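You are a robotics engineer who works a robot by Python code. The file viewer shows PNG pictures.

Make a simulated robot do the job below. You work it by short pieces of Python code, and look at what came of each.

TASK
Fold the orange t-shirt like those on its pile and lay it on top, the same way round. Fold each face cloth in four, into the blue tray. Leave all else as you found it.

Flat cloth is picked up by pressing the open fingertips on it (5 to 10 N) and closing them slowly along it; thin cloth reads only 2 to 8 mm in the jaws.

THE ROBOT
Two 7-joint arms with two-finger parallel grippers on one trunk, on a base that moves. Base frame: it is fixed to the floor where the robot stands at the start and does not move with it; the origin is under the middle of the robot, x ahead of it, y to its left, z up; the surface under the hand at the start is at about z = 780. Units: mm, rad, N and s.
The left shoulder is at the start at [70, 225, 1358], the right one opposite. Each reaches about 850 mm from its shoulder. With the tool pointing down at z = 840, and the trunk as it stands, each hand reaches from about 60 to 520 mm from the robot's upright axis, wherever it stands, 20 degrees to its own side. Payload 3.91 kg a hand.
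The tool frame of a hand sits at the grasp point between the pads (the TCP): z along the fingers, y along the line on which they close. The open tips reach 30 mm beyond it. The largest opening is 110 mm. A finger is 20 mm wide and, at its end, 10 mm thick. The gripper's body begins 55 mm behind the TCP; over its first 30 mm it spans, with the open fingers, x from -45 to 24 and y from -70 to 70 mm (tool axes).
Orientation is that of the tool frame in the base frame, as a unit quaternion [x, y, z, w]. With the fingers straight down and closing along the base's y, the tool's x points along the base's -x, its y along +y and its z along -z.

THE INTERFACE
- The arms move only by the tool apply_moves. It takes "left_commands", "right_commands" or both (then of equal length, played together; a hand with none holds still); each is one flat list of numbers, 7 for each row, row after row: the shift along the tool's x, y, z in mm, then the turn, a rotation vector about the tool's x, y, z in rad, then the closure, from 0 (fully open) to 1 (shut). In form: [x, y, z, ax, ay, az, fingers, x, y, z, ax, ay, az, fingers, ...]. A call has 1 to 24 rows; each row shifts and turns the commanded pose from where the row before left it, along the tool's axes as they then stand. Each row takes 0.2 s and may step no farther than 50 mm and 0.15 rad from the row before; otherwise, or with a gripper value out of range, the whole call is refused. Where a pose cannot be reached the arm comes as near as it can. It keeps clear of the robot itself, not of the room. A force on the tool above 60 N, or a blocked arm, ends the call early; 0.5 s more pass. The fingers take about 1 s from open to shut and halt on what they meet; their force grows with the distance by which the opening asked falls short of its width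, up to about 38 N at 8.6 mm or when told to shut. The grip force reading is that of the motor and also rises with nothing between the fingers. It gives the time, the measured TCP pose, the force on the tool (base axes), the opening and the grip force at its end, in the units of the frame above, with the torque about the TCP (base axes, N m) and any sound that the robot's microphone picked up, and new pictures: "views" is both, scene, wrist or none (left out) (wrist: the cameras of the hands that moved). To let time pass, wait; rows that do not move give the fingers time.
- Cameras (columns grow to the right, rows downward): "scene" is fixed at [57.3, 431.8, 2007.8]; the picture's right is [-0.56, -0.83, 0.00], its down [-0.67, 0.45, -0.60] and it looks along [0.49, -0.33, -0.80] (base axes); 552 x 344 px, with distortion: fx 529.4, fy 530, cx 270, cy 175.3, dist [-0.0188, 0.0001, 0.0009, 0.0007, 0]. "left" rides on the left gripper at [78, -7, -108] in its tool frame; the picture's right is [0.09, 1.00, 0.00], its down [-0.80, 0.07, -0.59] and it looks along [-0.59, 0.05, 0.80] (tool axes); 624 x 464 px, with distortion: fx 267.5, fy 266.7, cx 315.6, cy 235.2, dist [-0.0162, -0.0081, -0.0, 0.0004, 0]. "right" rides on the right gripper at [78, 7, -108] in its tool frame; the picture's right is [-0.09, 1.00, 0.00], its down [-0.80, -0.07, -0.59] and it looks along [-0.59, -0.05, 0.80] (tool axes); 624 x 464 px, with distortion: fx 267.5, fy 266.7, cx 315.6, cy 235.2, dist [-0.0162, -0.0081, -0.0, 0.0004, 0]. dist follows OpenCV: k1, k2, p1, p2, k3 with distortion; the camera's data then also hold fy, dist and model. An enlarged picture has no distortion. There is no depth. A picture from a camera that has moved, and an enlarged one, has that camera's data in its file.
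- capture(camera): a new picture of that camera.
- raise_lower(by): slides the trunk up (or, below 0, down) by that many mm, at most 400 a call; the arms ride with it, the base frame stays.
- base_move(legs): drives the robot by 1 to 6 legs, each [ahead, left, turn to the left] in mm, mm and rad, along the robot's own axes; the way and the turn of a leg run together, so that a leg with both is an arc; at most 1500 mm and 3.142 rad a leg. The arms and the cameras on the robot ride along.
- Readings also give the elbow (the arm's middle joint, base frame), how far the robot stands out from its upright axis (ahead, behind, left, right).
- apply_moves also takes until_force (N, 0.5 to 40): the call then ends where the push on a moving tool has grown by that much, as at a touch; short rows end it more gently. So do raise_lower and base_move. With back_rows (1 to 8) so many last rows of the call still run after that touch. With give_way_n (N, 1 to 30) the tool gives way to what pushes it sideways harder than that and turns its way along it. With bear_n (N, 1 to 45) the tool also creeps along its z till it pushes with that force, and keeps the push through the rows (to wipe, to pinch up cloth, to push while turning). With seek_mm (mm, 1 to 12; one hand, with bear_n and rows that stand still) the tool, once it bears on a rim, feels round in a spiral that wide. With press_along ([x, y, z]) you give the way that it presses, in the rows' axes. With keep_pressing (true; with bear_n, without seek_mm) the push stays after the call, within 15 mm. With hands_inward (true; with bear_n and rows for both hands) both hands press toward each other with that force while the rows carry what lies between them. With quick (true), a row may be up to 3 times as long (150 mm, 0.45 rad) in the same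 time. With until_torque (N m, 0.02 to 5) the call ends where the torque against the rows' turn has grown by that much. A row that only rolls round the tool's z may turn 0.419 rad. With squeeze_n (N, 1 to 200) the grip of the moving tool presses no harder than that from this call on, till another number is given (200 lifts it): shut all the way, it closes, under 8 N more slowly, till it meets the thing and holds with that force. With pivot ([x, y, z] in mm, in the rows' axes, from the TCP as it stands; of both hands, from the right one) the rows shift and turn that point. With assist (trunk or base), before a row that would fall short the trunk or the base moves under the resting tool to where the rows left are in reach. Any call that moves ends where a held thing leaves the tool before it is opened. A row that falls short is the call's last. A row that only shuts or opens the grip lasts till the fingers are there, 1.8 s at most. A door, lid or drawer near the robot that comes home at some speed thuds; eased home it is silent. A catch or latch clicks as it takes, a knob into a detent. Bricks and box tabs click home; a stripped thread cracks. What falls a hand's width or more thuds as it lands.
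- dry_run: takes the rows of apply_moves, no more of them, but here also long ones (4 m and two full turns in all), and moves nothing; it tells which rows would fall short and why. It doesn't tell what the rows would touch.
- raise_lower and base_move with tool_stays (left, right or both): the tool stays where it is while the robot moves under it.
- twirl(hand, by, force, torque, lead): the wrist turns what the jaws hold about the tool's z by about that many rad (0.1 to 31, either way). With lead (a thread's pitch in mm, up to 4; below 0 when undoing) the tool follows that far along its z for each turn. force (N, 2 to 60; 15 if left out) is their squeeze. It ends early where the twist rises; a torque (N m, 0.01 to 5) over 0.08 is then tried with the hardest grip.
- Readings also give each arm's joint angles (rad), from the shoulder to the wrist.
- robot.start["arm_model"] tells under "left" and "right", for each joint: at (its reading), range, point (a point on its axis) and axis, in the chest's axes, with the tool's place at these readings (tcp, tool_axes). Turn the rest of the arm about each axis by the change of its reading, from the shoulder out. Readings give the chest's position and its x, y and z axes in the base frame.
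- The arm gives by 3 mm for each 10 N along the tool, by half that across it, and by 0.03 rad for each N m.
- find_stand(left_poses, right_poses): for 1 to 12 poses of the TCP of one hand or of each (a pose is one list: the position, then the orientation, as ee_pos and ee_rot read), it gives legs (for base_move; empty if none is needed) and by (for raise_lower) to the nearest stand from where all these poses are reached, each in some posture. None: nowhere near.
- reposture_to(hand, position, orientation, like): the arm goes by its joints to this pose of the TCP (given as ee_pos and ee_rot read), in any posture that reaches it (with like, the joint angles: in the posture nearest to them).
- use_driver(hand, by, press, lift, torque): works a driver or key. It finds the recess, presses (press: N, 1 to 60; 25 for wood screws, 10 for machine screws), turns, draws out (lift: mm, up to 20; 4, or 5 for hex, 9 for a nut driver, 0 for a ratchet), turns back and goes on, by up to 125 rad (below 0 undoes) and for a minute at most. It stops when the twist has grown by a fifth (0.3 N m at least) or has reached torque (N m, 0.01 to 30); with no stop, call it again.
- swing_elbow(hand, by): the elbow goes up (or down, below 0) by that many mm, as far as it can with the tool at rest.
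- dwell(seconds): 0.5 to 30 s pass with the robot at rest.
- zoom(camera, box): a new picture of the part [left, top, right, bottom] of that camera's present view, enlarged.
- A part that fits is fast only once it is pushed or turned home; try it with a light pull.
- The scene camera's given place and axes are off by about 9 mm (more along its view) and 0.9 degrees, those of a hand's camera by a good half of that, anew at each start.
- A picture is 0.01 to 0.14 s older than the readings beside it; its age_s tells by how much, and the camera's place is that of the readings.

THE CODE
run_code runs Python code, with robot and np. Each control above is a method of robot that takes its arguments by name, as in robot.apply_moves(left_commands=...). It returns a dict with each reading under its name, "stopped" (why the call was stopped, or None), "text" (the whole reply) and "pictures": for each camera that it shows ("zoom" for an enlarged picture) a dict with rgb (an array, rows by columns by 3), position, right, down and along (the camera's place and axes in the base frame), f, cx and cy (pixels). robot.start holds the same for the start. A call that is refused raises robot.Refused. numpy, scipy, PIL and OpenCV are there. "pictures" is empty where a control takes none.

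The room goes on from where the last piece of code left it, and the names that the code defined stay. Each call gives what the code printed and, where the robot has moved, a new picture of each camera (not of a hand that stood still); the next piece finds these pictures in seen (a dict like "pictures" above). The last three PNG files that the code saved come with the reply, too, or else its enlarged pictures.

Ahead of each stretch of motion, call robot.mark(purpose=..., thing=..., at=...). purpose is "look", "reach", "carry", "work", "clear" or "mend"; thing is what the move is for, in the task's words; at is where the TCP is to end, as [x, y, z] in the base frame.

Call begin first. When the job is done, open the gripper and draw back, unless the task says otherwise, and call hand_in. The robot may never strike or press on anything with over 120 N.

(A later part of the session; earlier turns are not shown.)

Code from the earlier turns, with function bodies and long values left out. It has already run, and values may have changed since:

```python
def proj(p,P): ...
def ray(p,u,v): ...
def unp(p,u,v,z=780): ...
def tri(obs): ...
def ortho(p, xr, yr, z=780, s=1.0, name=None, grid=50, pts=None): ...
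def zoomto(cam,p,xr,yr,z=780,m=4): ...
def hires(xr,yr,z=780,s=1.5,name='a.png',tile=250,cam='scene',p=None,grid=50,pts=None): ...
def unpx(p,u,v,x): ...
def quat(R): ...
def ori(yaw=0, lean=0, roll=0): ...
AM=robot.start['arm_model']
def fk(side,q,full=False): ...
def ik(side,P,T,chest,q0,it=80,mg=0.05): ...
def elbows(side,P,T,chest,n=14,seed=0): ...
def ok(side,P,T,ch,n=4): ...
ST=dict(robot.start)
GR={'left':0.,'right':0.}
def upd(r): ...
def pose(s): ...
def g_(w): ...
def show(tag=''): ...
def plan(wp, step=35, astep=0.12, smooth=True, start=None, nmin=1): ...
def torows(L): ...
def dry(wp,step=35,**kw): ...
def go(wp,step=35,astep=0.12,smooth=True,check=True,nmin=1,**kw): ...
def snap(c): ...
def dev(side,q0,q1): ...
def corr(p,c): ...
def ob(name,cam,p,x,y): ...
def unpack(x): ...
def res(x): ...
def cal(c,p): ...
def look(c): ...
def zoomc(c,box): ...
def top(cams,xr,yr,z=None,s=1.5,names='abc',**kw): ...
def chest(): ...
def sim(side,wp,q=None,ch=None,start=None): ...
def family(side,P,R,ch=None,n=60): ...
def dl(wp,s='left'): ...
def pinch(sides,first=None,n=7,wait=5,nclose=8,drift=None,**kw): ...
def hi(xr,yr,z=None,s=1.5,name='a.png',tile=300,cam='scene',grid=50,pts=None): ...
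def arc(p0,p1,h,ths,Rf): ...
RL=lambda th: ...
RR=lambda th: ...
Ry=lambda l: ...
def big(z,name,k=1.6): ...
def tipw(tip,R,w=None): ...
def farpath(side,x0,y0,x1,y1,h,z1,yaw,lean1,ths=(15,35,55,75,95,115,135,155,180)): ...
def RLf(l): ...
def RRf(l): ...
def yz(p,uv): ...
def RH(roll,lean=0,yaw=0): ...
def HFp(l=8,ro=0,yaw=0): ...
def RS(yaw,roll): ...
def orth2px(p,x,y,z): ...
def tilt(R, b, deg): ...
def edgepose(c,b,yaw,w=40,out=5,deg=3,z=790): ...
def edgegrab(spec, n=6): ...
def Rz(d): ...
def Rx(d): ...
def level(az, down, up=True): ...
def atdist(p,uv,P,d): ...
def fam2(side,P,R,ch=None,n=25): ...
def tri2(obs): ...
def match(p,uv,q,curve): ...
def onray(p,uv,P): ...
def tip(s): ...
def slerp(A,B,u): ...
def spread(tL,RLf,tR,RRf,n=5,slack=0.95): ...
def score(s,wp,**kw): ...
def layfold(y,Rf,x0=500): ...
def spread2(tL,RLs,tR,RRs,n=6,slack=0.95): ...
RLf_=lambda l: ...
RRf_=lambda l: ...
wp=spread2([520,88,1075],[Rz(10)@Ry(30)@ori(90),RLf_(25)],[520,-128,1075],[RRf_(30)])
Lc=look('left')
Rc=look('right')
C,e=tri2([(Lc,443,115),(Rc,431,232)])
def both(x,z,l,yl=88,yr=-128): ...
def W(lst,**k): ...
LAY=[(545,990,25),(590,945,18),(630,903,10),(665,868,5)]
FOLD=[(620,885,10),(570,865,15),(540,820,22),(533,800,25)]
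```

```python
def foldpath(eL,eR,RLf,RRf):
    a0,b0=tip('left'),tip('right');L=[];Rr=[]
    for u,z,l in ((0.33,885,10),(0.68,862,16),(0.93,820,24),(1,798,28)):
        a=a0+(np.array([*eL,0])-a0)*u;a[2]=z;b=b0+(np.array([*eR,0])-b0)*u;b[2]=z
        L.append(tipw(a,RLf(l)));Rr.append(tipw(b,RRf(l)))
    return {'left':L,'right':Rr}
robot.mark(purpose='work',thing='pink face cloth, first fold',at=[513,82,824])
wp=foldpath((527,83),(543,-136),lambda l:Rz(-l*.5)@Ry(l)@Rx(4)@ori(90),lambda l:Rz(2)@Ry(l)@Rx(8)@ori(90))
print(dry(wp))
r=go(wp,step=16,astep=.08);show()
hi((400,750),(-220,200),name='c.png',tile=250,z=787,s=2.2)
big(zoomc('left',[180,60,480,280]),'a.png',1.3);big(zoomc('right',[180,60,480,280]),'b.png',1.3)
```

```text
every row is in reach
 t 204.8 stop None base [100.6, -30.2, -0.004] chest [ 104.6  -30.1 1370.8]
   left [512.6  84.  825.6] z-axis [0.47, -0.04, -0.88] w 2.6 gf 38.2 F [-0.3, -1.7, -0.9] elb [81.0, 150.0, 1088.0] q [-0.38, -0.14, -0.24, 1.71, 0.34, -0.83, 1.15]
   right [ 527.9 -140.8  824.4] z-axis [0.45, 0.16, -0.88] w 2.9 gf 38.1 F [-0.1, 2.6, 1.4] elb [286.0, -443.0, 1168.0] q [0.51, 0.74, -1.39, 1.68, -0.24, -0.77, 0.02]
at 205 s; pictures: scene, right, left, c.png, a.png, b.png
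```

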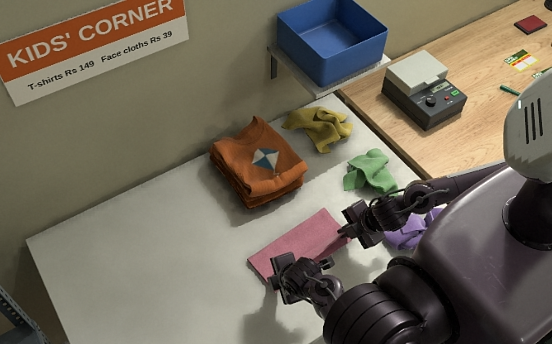

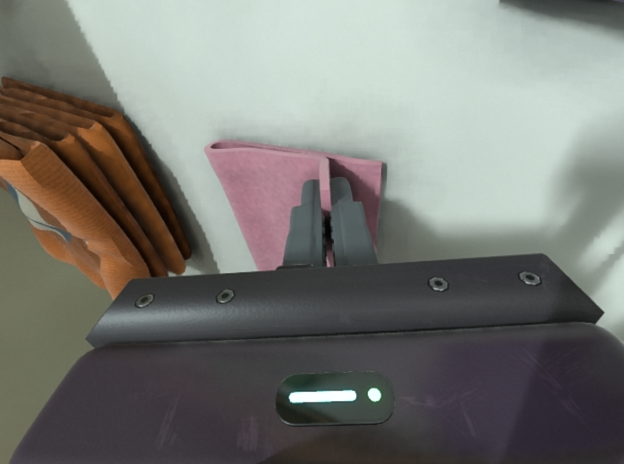

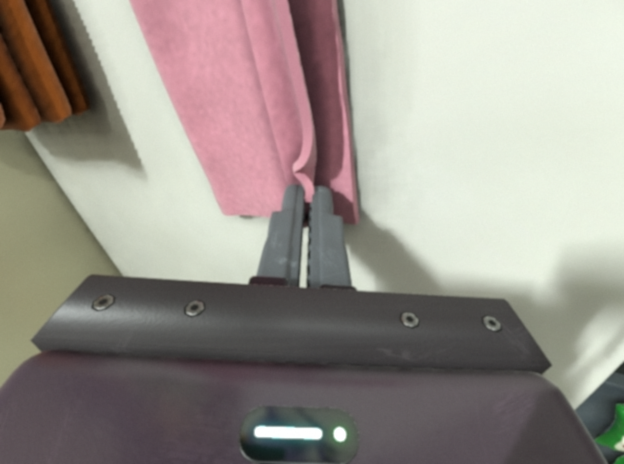

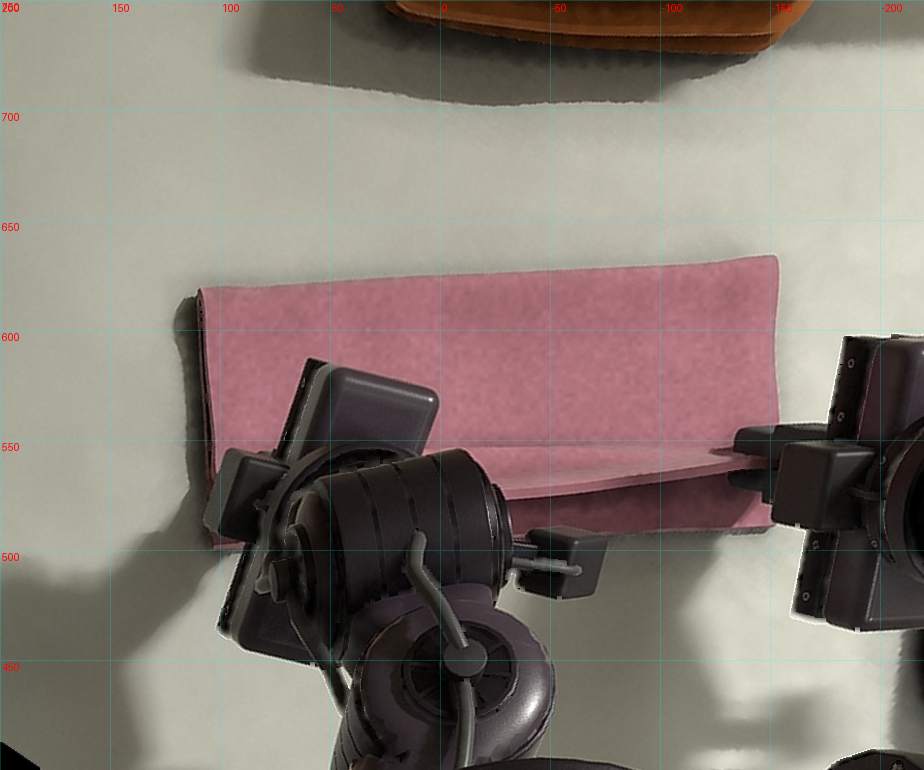

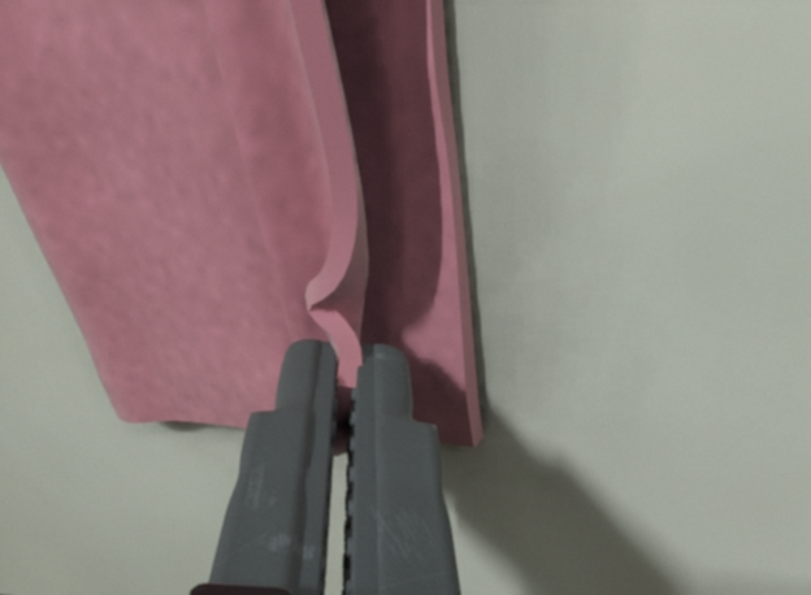

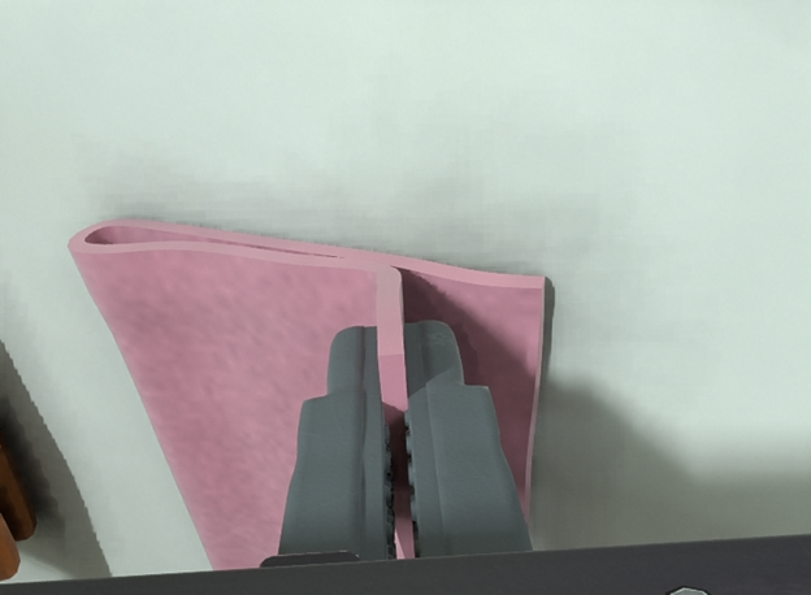

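```python
def release1(lift=850):
    wp={}
    for s in('left','right'):
        t=tip(s);R=pose(s)[1];R2=slerp(R,ori(90),.4)
        wp[s]=[tipw(t+[2,0,1],R,7),tipw(t+[2,0,5],R,26),tipw(t+[-22,0,5],R2,30),tipw(t+[-48,0,6],R2,32),tipw([t[0]-55,t[1],lift],R2,36)]
    return wp
robot.mark(purpose='clear',thing='pink face cloth',at=[465,84,880])
r=go(release1(),step=12,astep=.06)
robot.mark(purpose='reach',thing='pink face cloth, short edge',at=[560,90,868])
wl=[tipw([510,92,865],ori(50,8),40),tipw([560,90,838],ori(3),40)]
wr=[tipw([480,-220,900],Ry(25)@ori(55),44),tipw([520,-320,940],Ry(22)@ori(10),50)]
print(dry({'left':wl,'right':wr}),score('right',wr))
r=go({'left':wl,'right':wr},step=28);show()
hi((400,750),(-220,200),name='c.png',tile=250,z=787,s=2.2)
top(['left'],(450,690),(-40,200),s=3.5,names='a',z=787)
```

```text
every row is in reach err 0 marg 0.35(j4) q2min 0.74 elbY -534..-444 end [0.2, 1.22, -0.64, 2.09, -0.97, -0.7, 1.78]
 t 211.3 stop None base [100.6, -30.2, -0.004] chest [ 105.1  -30.7 1370. ]
   left [560.3  89.4 867.9] z-axis [0.0, -0.0, -1.0] w 39.0 gf 0.2 F [-0.6, -1.4, -2.3] elb [211.0, 184.0, 1072.0] q [0.07, -0.02, -0.31, 1.52, 0.26, -1.59, 0.11]
   right [ 507.  -320.2  967.8] z-axis [0.38, -0.0, -0.93] w 49.9 gf 0.2 F [-1.7, 0.9, -0.3] elb [207.0, -534.0, 1266.0] q [0.21, 1.24, -0.66, 2.11, -0.96, -0.69, 1.79]
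at 211 s; pictures: scene, right, left, c.png, a.png
```

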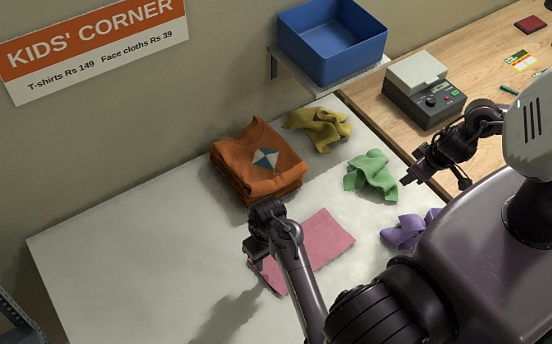

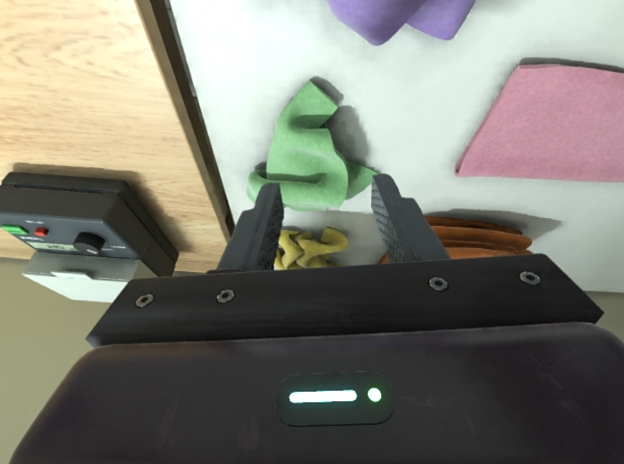

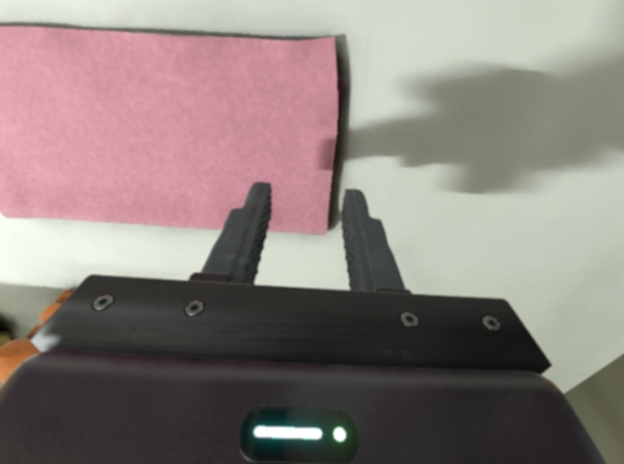

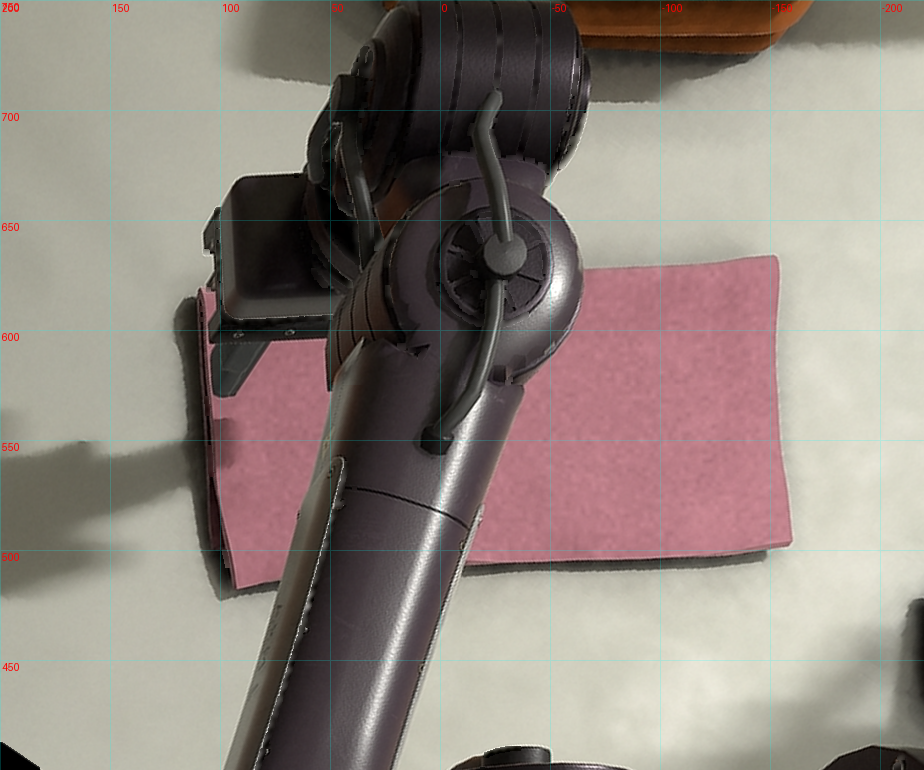

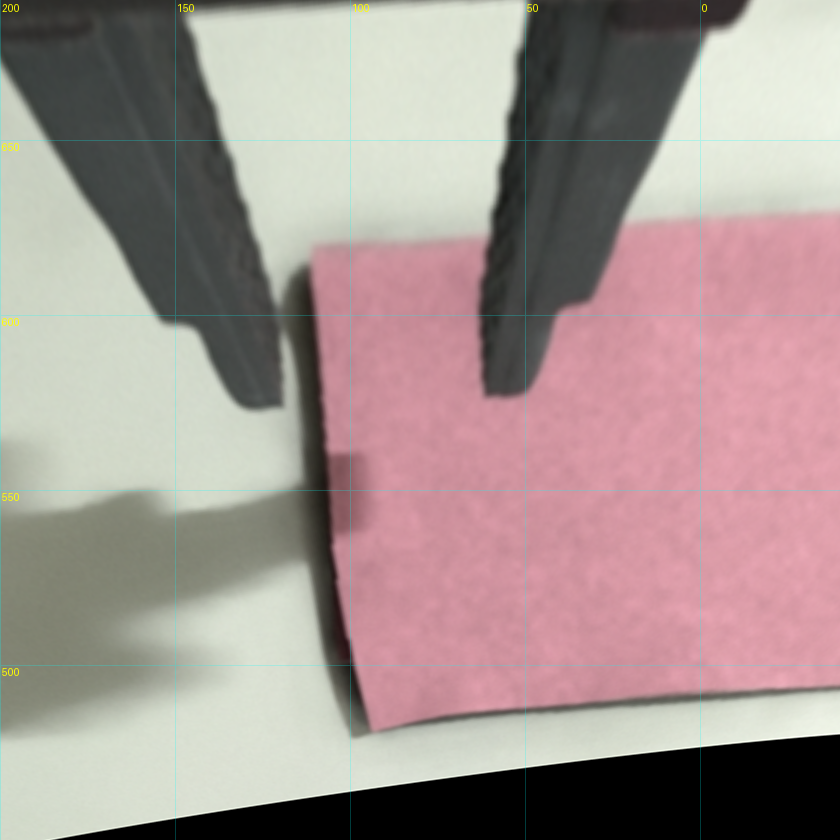

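```python
robot.mark(purpose='reach',thing='pink face cloth, short edge',at=[556,75,815])
r=edgegrab({'left':((554,107),(0.07,-1),4,36,5,4,793)});show()
big(zoomc('left',[180,20,440,280]),'a.png',1.3)
print(dry({'left':[tipw([557,68,830],ori(4,3)),tipw([560,20,878],ori(4,5)),tipw([564,-50,875],ori(4,5)),tipw([568,-100,830],ori(4,3)),tipw([569,-108,805],ori(4,0))]}))
```

```text
t 215.2 stop None base [100.6, -30.2, -0.004] chest [ 104.3  -30.6 1370. ]
   left [556.9  78.3 814.9] z-axis [0.0, -0.07, -1.0] w 8.3 gf 28.4 F [-0.5, -0.4, 4.4] elb [207.0, 157.0, 1074.0] q [0.05, -0.12, -0.2, 1.36, 0.22, -1.41, 0.06]
   right [ 506.8 -320.2  967.6] z-axis [0.38, -0.0, -0.93] w 49.9 gf 0.0 F [-1.4, 1.3, -0.4] elb [207.0, -534.0, 1266.0] q [0.21, 1.24, -0.66, 2.11, -0.96, -0.69, 1.79]
every row is in reach
at 215 s; pictures: scene, left, a.png
```

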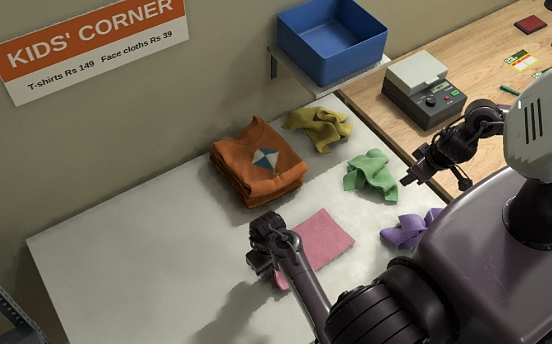

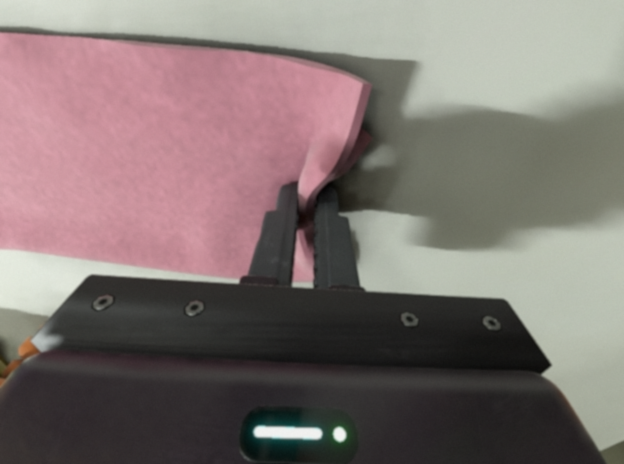

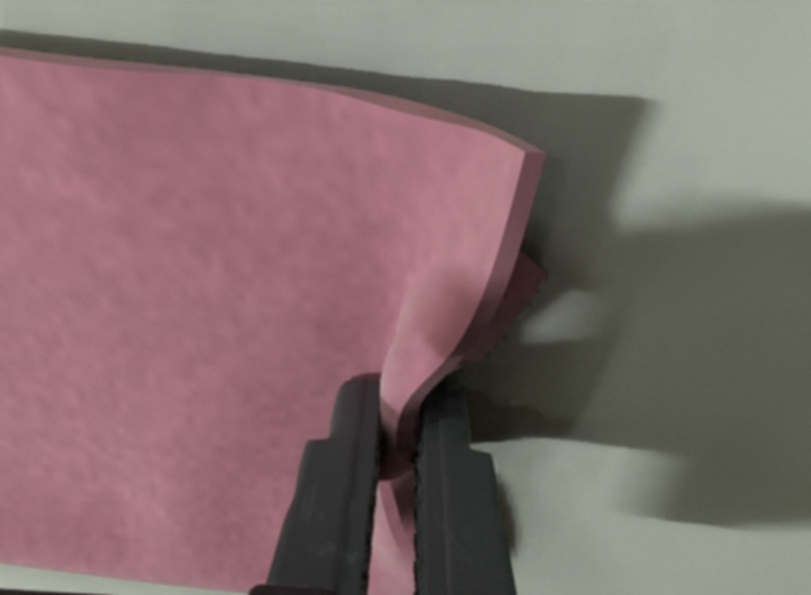

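```python
robot.mark(purpose='work',thing='pink face cloth, second fold',at=[569,-105,836])
r=go({'left':[tipw([557,66,830],ori(4,3)),tipw([560,20,872],ori(4,5)),tipw([564,-50,870],ori(4,5)),tipw([568,-98,822],ori(4,3))]},step=16);show()
big(zoomc('left',[130,0,470,280]),'a.png',1.5)
top(['left'],(450,690),(-220,40),s=3.2,names='b',z=787)
hi((400,750),(-220,200),name='c.png',tile=250,z=787,s=2.2)
```

```text
t 220.2 stop None base [100.6, -30.2, -0.004] chest [ 105.4  -31.5 1369.6]
   left [566.3 -99.4 848.8] z-axis [0.05, 0.01, -1.0] w 8.1 gf 27.7 F [0.3, 0.5, -0.2] elb [309.0, 140.0, 1108.0] q [0.43, -0.14, -0.66, 1.03, -0.64, -1.38, 1.38]
   right [ 506.7 -320.1  967.8] z-axis [0.38, -0.0, -0.93] w 49.9 gf 0.1 F [0.1, 0.2, -1.0] elb [207.0, -534.0, 1266.0] q [0.21, 1.24, -0.66, 2.11, -0.96, -0.7, 1.79]
at 220 s; pictures: scene, left, a.png, b.png, c.png
```

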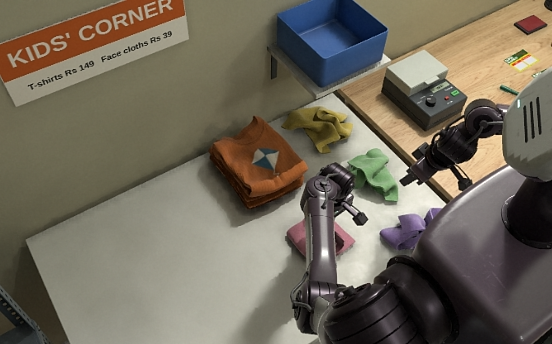

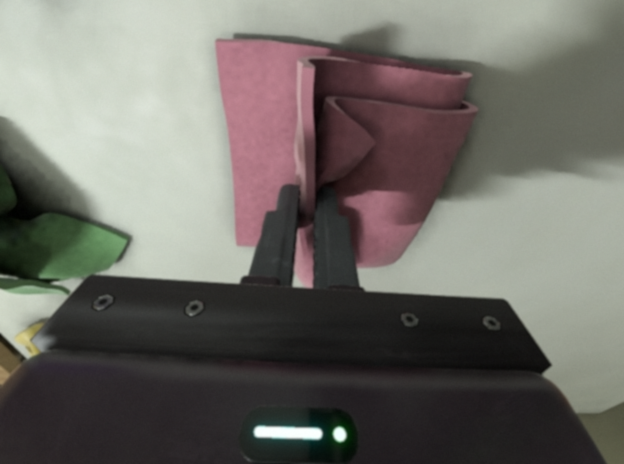

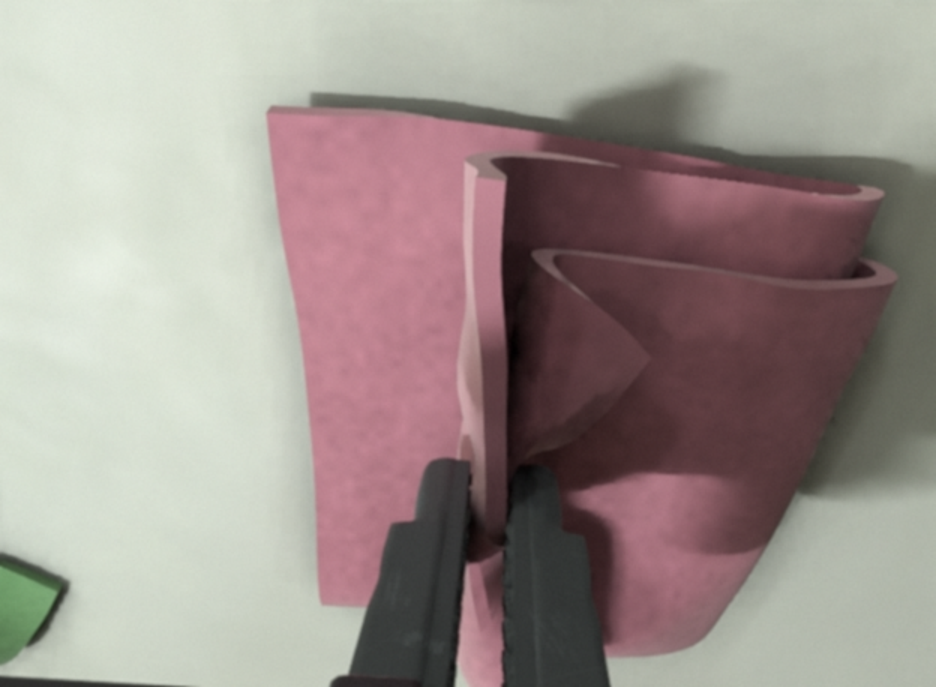

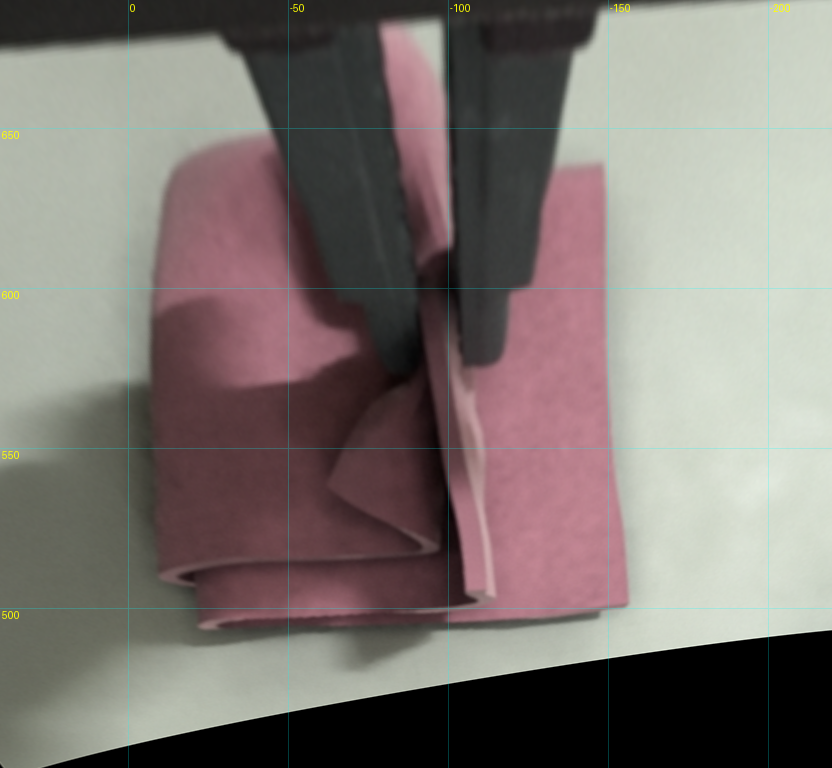

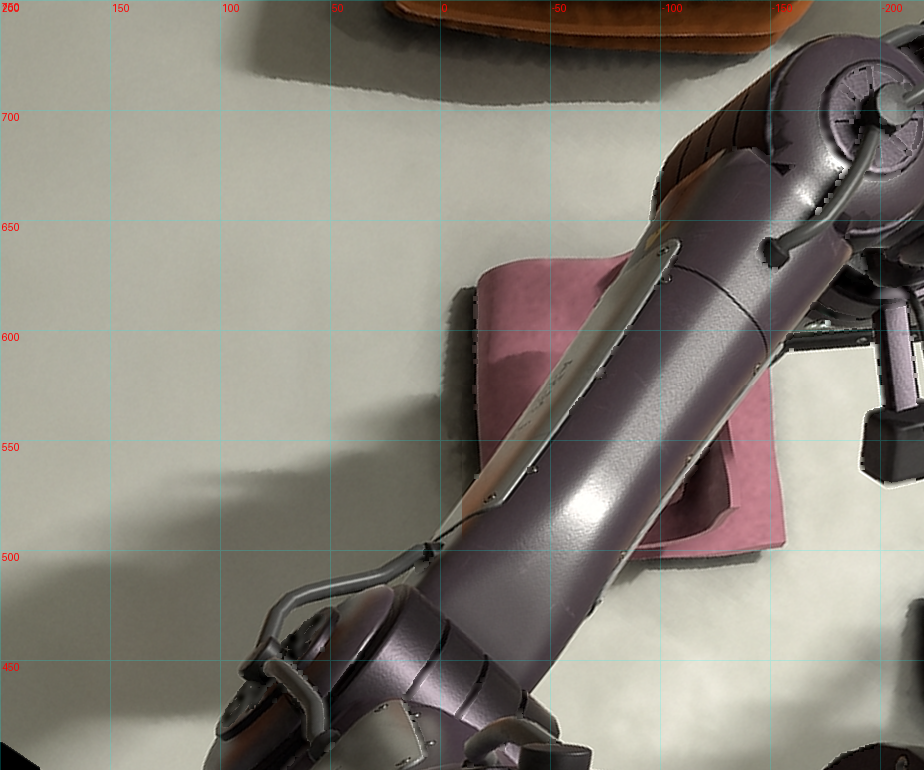

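```python
R4=ori(4,2)
r=go({'left':[tipw([568,-107,806],R4)]},step=10)
robot.mark(purpose='clear',thing='pink face cloth',at=[560,-165,890])
r=go({'left':[tipw([568,-107,807],R4,12),tipw([566,-108,808],R4,30),tipw([558,-135,806],R4,30),tipw([555,-168,805],R4,30),tipw([555,-168,860],R4,34)]},step=11);show()
top(['left'],(450,690),(-220,40),s=3.2,names='b',z=790)
```

```text
Traceback (most recent call last):
  File "code99", line 5, in <module>
    r=go({'left':[tipw([568,-107,807],R4,12),tipw([566,-108,808],R4,30),tipw([558,-135,806],R4,30),tipw([555,-168,805],R4,30),tipw([555,-168,860],R4,34)]},step=11);show()
  File "code9", line 49, in go
    if 'every row is in reach' not in t: raise RuntimeError('dry run: '+t)
                                         ^^^^^^^^^^^^^^^^^^^^^^^^^^^^^^^^^
RuntimeError: dry run: left hand would fall short: row 4, 5, 6 (row 4: the arm would meet the robot's body; short by 12.0 mm and 0.0 rad; the last pose is in reach with the trunk moved by -50.0 mm; with assist the robot looks for a place from which the rows are in reach)
at 221 s; pictures: scene, left
```

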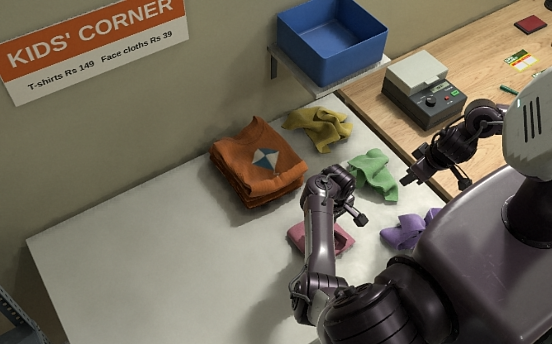

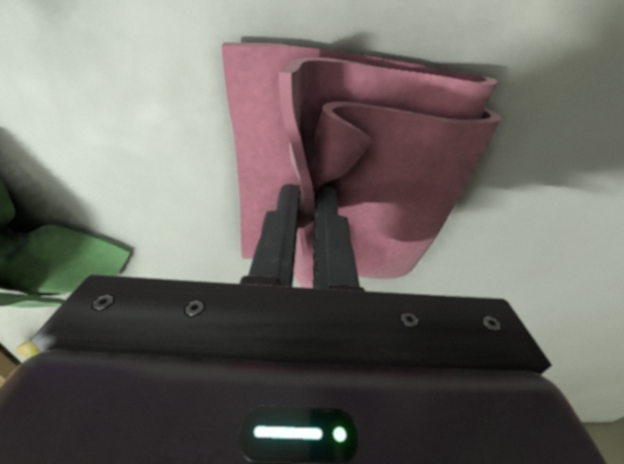

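```python
r=go({'left':[tipw([567,-107,807],R4,12),tipw([562,-106,807],R4,30)]},step=4)
r=upd(robot.apply_moves(left_commands=[0,0,0,0,0,0,GR['left']]))
r=upd(robot.base_move(legs=[[0,-62,0]]));show()
t=tip('left')
r=go({'left':[tipw([t[0],t[1]+4,850],R4,34),tipw([545,-90,900],ori(10,8),40),tipw([520,130,930],ori(25,12),46)]},step=30);show()
hi((400,750),(-220,200),name='c.png',tile=250,z=793,s=2.2)
```

```text
t 224.6 stop None base [100.5, -93.8, -0.005] chest [ 105.3  -97.5 1370.6]
   left [ 559.9 -172.3  837.1] z-axis [0.03, 0.0, -1.0] w 29.9 gf 0.1 F [-0.5, -2.2, -3.1] elb [353.0, 76.0, 1137.0] q [0.61, -0.13, -0.87, 0.84, -0.98, -1.14, 1.83]
   right [ 506.5 -385.5  967. ] z-axis [0.38, -0.0, -0.93] w 49.9 gf 0.1 F [-0.8, 0.3, -0.1] elb [206.0, -597.0, 1266.0] q [0.21, 1.24, -0.66, 2.11, -0.96, -0.7, 1.79]
Traceback (most recent call last):
  File "code100", line 6, in <module>
    r=go({'left':[tipw([t[0],t[1]+4,850],R4,34),tipw([545,-90,900],ori(10,8),40),tipw([520,130,930],ori(25,12),46)]},step=30);show()
  File "code9", line 49, in go
    if 'every row is in reach' not in t: raise RuntimeError('dry run: '+t)
                                         ^^^^^^^^^^^^^^^^^^^^^^^^^^^^^^^^^
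RuntimeError: dry run: left hand would fall short: row 4, 5, 6, 7, 8, 9, 10 (row 4: the arm would meet the robot's body; short by 29.0 mm and 0.035 rad; another posture of the arm reaches the last pose; with assist the robot looks for a place from which the rows are in reach)
at 225 s; pictures: scene, right, left
```

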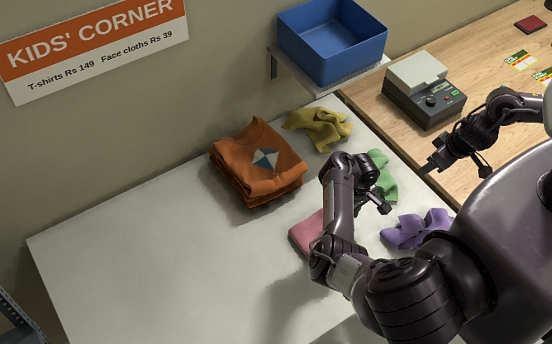

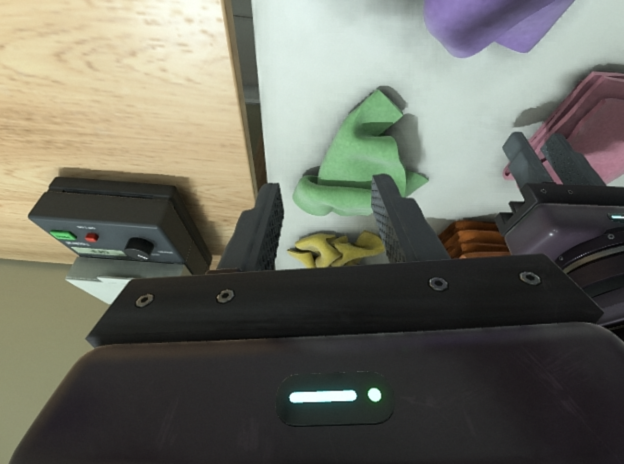

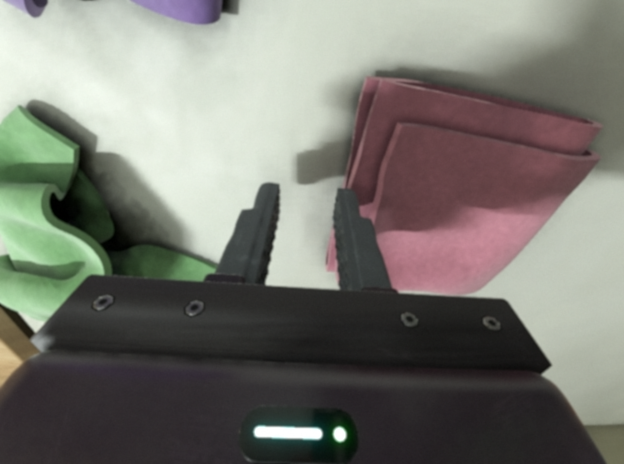

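```python
MIR=np.array([1,1,-1,1,-1,1,-1])
def repost(s,w,seed,verbose=True):
    qt,e,a,el=ik(s,w[0],w[1],chest(),seed);qc=np.array(ST[s+'_joint angles'])
    zs=[]
    for u in np.linspace(0,1,7):
        p,T=fk(s,qc+(qt-qc)*u);zs.append(p+chest()+30*T[:,2])
    if verbose: print('repost',np.round(qt,2).tolist(),'err',round(e,1),'dev',np.round(dev(s,qc,qt)),np.round(zs).astype(int).tolist())
    assert e<3
    return upd(robot.reposture_to(hand=s,position=[float(x) for x in w[0]],orientation=quat(w[1]),like=[float(x) for x in qt]))
robot.mark(purpose='clear',thing='pink face cloth',at=[470,140,965])
t=tip('left')
r=go({'left':[tipw([t[0]+3,t[1]+4,860],ori(4,4),42)]},step=25)
r=repost('left',tipw([500,130,955],level(-15,20,False)),np.array([-0.33,0.55,-0.89,1.77,0.55,0.1,0.3])*MIR);show()
hi((400,750),(-220,200),name='c.png',tile=250,z=793,s=2.2)
```

```text
repost [-0.72, -0.22, 0.43, 2.06, -0.73, -0.09, -0.07] err 0.0 dev [82.  0.] [[565, -167, 863], [526, -233, 874], [525, -251, 901], [545, -213, 921], [559, -122, 926], [545, 1, 931], [500, 130, 955]]
Traceback (most recent call last):
  File "code101", line 14, in <module>
    r=repost('left',tipw([500,130,955],level(-15,20,False)),np.array([-0.33,0.55,-0.89,1.77,0.55,0.1,0.3])*MIR);show()
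  File "code101", line 10, in repost
    return upd(robot.reposture_to(hand=s,position=[float(x) for x in w[0]],orientation=quat(w[1]),like=[float(x) for x in qt]))
               ~~~~~~~~~~~~~~~~~~^^^^^^^^^^^^^^^^^^^^^^^^^^^^^^^^^^^^^^^^^^^^^^^^^^^^^^^^^^^^^^^^^^^^^^^^^^^^^^^^^^^^^^^^^^^^^
Refused: it found no way there; nothing moved
at 226 s; pictures: scene, left
```

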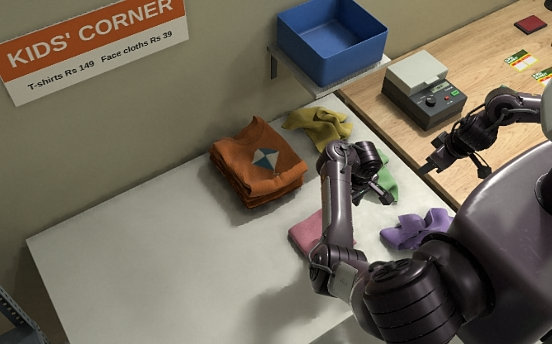

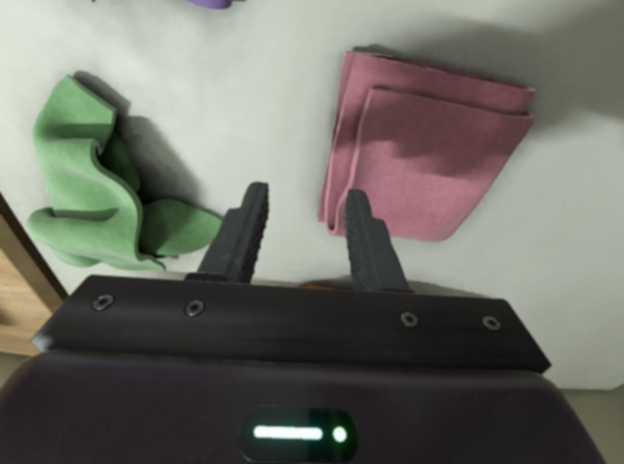

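```python
show()
def goodq(s,w,n=30,q2=0.1,ch=None):
    lo,hi=np.array(AM[s]['range']).T;qc=np.array(ST[s+'_joint angles']);out=[]
    for el,q in fam2(s,w[0],w[1],ch=ch,n=n):
        m=np.minimum(q-lo,hi-q).min()
        out.append((min(m,.45)+min(q[1]-q2,0)*1.5-0.05*np.abs(q-qc).sum()-0.25*max(0,abs(q[2])-1.1)-.2*max(0,abs(q[4])-.7),q,el))
    out.sort(key=lambda o:-o[0]);return out
w=tipw([520,110,955],level(-20,20,False))
for sc,q,el in goodq('left',w)[:5]: print(round(sc,2),np.round(q,2).tolist(),el,np.round(dev('left',np.array(ST['left_joint angles']),q)))
for yaw in (10,25,40):
  for ln in (10,25):
    wl=[tipw([560,-60,890],ori(yaw,ln*.7),40),tipw([540,130,920],ori(yaw,ln),46)]
    print(yaw,ln,dry({'left':wl})[:60],score('left',wl))
```

```text
t 225.7 stop None base [100.6, -93.5, -0.005] chest [ 105.3  -94.9 1370.6]
   left [ 562.  -166.9  889.6] z-axis [0.07, 0.0, -1.0] w 42.1 gf 0.0 F [-0.6, -4.3, -4.0] elb [343.0, 78.0, 1130.0] q [0.57, -0.13, -0.72, 1.02, -1.2, -1.33, 1.96]
   right [ 507.  -384.1  967.4] z-axis [0.38, 0.0, -0.93] w 49.9 gf 0.1 F [-0.3, 0.4, 1.3] elb [206.0, -597.0, 1267.0] q [0.21, 1.24, -0.66, 2.11, -0.95, -0.7, 1.78]
0.07 [-0.47, 1.06, -0.67, 2.04, 0.56, -0.06, 0.66] [ 115.6  384.2 1225.1] [125.  89.]
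0.02 [-0.73, 0.7, -0.19, 2.06, 0.14, 0.0, 0.43] [  31.3  317.6 1185.6] [104.  77.]
0.01 [-0.76, 0.36, 0.04, 2.06, -0.21, -0.0, 0.24] [  -6.8  234.7 1154.7] [62. 42.]
-0.23 [-0.69, -0.05, 0.31, 2.03, -0.64, -0.09, 0.01] [  -3.4  119.7 1127.3] [62.  4.]
10 10 every row is in reach err 0 marg 0.00(j5) q2min -0.26 elbY 60..97 end [0.07, -0.26, 0.43, 1.81, -1.47, -1.79, 1.17]
10 25 every row is in reach err 0 marg 0.15(j5) q2min -0.13 elbY 74..347 end [0.15, 0.85, -0.58, 2.01, -1.03, -1.06, 2.01]
25 10 every row is in reach err 0 marg 0.00(j5) q2min -0.23 elbY 66..90 end [0.07, -0.23, 0.38, 1.79, -1.47, -1.82, 1.48]
25 25 every row is in reach err 0 marg 0.08(j5) q2min -0.13 elbY 74..296 end [0.1, 0.62, -0.42, 1.95, -1.27, -1.3, 2.27]
40 10 every row is in reach err 0 marg 0.00(j5) q2min -0.23 elbY 65..85 end [0.08, -0.23, 0.35, 1.77, -1.47, -1.87, 1.77]
40 25 every row is in reach err 0 marg 0.13(j5) q2min -0.13 elbY 74..222 end [0.02, 0.34, -0.22, 1.88, -1.34, -1.59, 2.3]
at 226 s; pictures: scene
```

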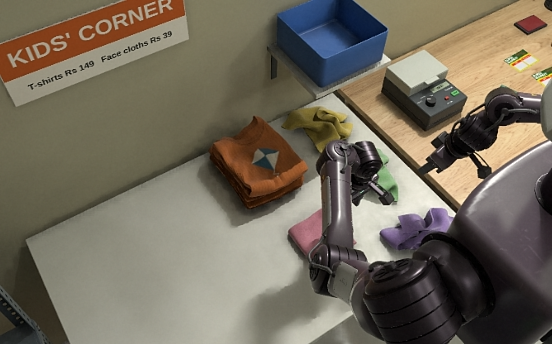

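```python
top(['left'],(450,690),(-220,40),s=3.2,names='a',z=795)
wl=[tipw([560,-60,890],ori(10,17),40),tipw([540,150,925],ori(10,25),46)]
for yaw,ro in ((2,0),(2,-4),(-15,0)):
    wr=[tipw([540,-200,900],ori(0,12),44),tipw([565,-36,850],ori(yaw,0,ro),44),tipw([565,-36,786],ori(yaw,0,ro),44)]
    print(yaw,ro,dry({'right':wr})[:150],score('right',wr))
```

```text
2 0 right hand would fall short: row 5, 6, 7, 8, 9, 10, 11 (row 5: the arm would meet the other arm; short by 27.0 mm and 0.035 rad; the last pose is in r err 0 marg 0.00(j5) q2min -0.16 elbY -600..-254 end [0.84, -0.16, -1.28, 0.6, -1.08, -0.68, 2.01]
2 -4 right hand would fall short: row 5, 6, 7, 8, 9, 10, 11 (row 5: the arm would meet the other arm; short by 29.0 mm and 0.035 rad; the last pose is in r err 0 marg 0.00(j5) q2min -0.25 elbY -600..-227 end [0.88, -0.25, -1.36, 0.47, -1.1, -0.66, 2.05]
-15 0 right hand would fall short: row 5, 6, 7, 8, 9, 10, 11 (row 5: the arm would meet the other arm; short by 27.0 mm and 0.035 rad; the last pose is in r err 0 marg 0.00(j5) q2min -0.16 elbY -600..-255 end [0.83, -0.16, -1.26, 0.6, -1.08, -0.7, 2.29]
at 226 s; pictures: scene, a.png
```

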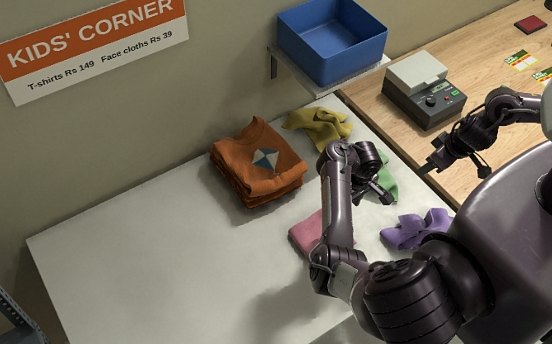

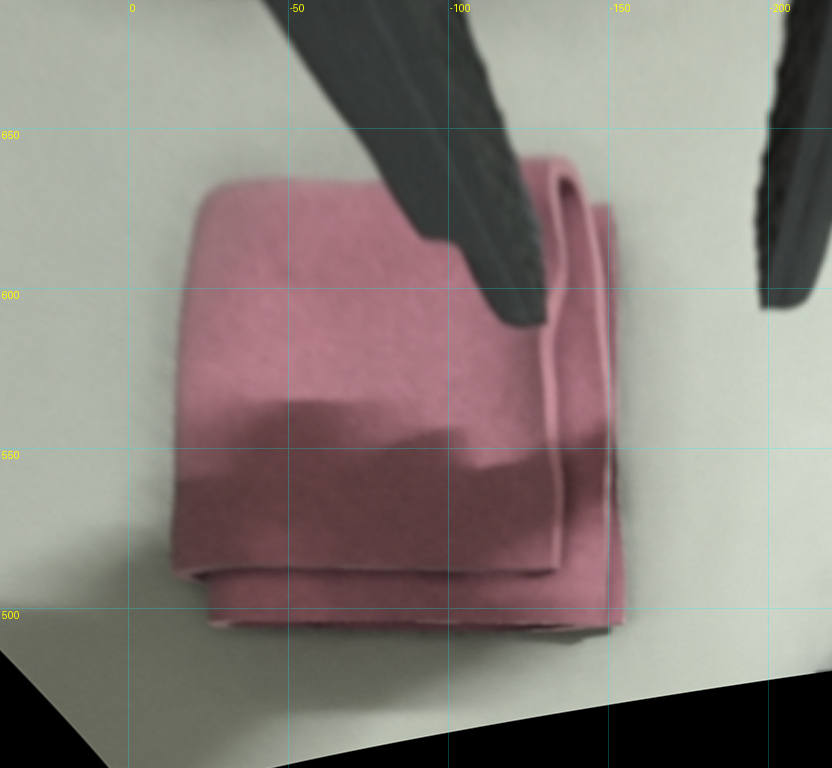

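```python
robot.mark(purpose='clear',thing='pink face cloth',at=[527,148,952])
r=go({'left':wl},step=32);show()
RG=ori(2,12,-4)
w=tipw([568,-34,850],RG)
G=goodq('right',w,q2=-.1)
for sc,q,el in G[:4]: print(round(sc,2),np.round(q,2).tolist(),el,np.round(dev('right',np.array(ST['right_joint angles']),q)))
wr=[tipw([540,-200,900],ori(0,14),44),w,tipw([568,-34,786],RG)]
print(dry({'right':wr})[:200],score('right',wr))
UP=[tipw([570,-70,930],ori(0,15)),tipw([590,-200,1100],ori(0,28)),tipw([620,-350,1240],ori(0,40))]
IN=[tipw([850,-390,1310],ori(0,30)),tipw([888,-400,1250],ori(0,24)),tipw([888,-400,1185],ori(0,18)),tipw([888,-345,1145],ori(0,14)),tipw([888,-300,1105],ori(0,12))]
for q in (G[0][1],sim('right',wr)[-1][1]):
    o=sim('right',UP,q=q,start={'right':(w[0],w[1],1)});print('up',score('right',UP,q=q,start={'right':(w[0],w[1],1)}))
    for bx in (220,260):
        st={'right':(UP[-1][0]+[bx-105,0,70],UP[-1][1],1)};print('  in',bx,score('right',IN,q=o[-1][1],ch=[bx,-95,1440],start=st))
```

```text
t 229.0 stop None base [100.6, -93.5, -0.005] chest [ 104.4  -92.6 1370.8]
   left [526.2 148.6 951. ] z-axis [0.42, 0.07, -0.91] w 45.0 gf 0.2 F [2.4, -1.0, -0.6] elb [184.0, 338.0, 1152.0] q [-0.04, 0.78, -0.33, 2.04, -1.03, -1.09, 1.83]
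   right [ 507.  -383.3  967.7] z-axis [0.38, -0.0, -0.93] w 49.9 gf 0.0 F [-0.5, 0.7, 2.2] elb [206.0, -597.0, 1267.0] q [0.21, 1.24, -0.66, 2.1, -0.95, -0.69, 1.78]
0.16 [0.48, -0.04, -0.87, 1.18, -0.83, -1.38, 1.61] [ 322.5 -293.1 1112.3] [69. 12.]
0.15 [0.38, -0.04, -0.84, 1.26, -0.46, -1.44, 1.23] [ 296.4 -292.1 1098.8] [71.  9.]
0.04 [0.3, -0.09, -0.87, 1.28, 0.22, -1.45, 0.61] [ 272.7 -277.9 1090.9] [85.  6.]
-0.1 [0.79, -0.02, -1.23, 1.05, -1.21, -1.02, 2.24] [ 389.4 -294.  1165.5] [61. 20.]
every row is in reach err 0 marg 0.00(j5) q2min -0.06 elbY -598..-283 end [0.74, -0.06, -1.32, 0.88, -0.9, -0.95, 2.0]
up err 0 marg 0.00(j2) q2min -0.40 elbY -299..-203 end [0.48, -0.38, 0.38, 2.28, -0.64, -2.01, 0.13]
  in 220 err 0 marg 0.00(j6) q2min -0.36 elbY -335..-222 end [0.72, -0.02, 0.06, 1.17, -0.44, -1.69, 0.39]
  in 260 err 2 marg 0.00(j6) q2min -0.36 elbY -340..-222 end [0.56, -0.01, -0.06, 1.41, 0.05, -1.77, 0.01]
up err 0 marg 0.00(j5) q2min -0.02 elbY -592..-294 end [1.82, 1.2, -1.45, 2.21, -1.43, -0.3, 2.55]
  in 220 err 0 marg 0.03(j5) q2min 0.40 elbY -594..-421 end [1.52, 0.4, -1.67, 0.9, -1.27, -0.06, 2.07]
  in 260 err 0 marg 0.01(j5) q2min 0.55 elbY -594..-461 end [1.52, 0.55, -1.65, 1.19, -1.29, -0.12, 2.2]
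at 229 s; pictures: scene, left
```

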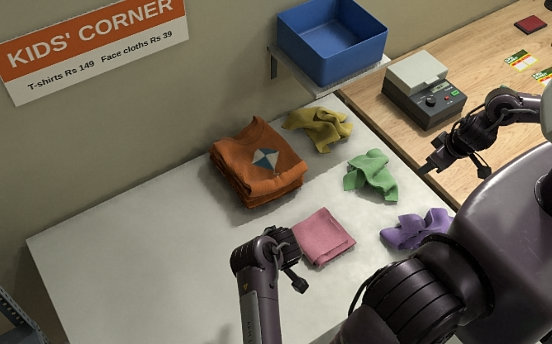

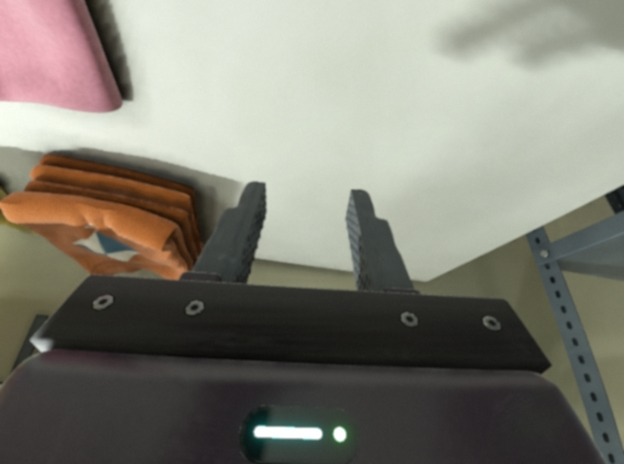

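```python
robot.mark(purpose='reach',thing='pink face cloth, folded end',at=[562,-30,860])
r=go({'right':[tipw([540,-200,900],ori(0,14),44),tipw([568,-32,832],RG,44)]},step=32);show()
top(['right'],(450,690),(-200,60),s=3.2,names='a',z=795)
```

```text
t 231.9 stop None base [100.6, -93.5, -0.005] chest [ 105.5  -89.1 1369.8]
   left [526.3 150.  950.7] z-axis [0.42, 0.07, -0.91] w 45.0 gf 0.0 F [0.0, -2.3, -0.3] elb [184.0, 337.0, 1150.0] q [-0.04, 0.77, -0.32, 2.04, -1.04, -1.1, 1.84]
   right [562.  -28.6 861.2] z-axis [0.21, -0.07, -0.98] w 43.9 gf 0.1 F [0.5, 0.1, 0.5] elb [392.0, -291.0, 1169.0] q [0.82, -0.03, -1.32, 1.02, -1.15, -0.95, 2.25]
at 232 s; pictures: scene, right, a.png
```

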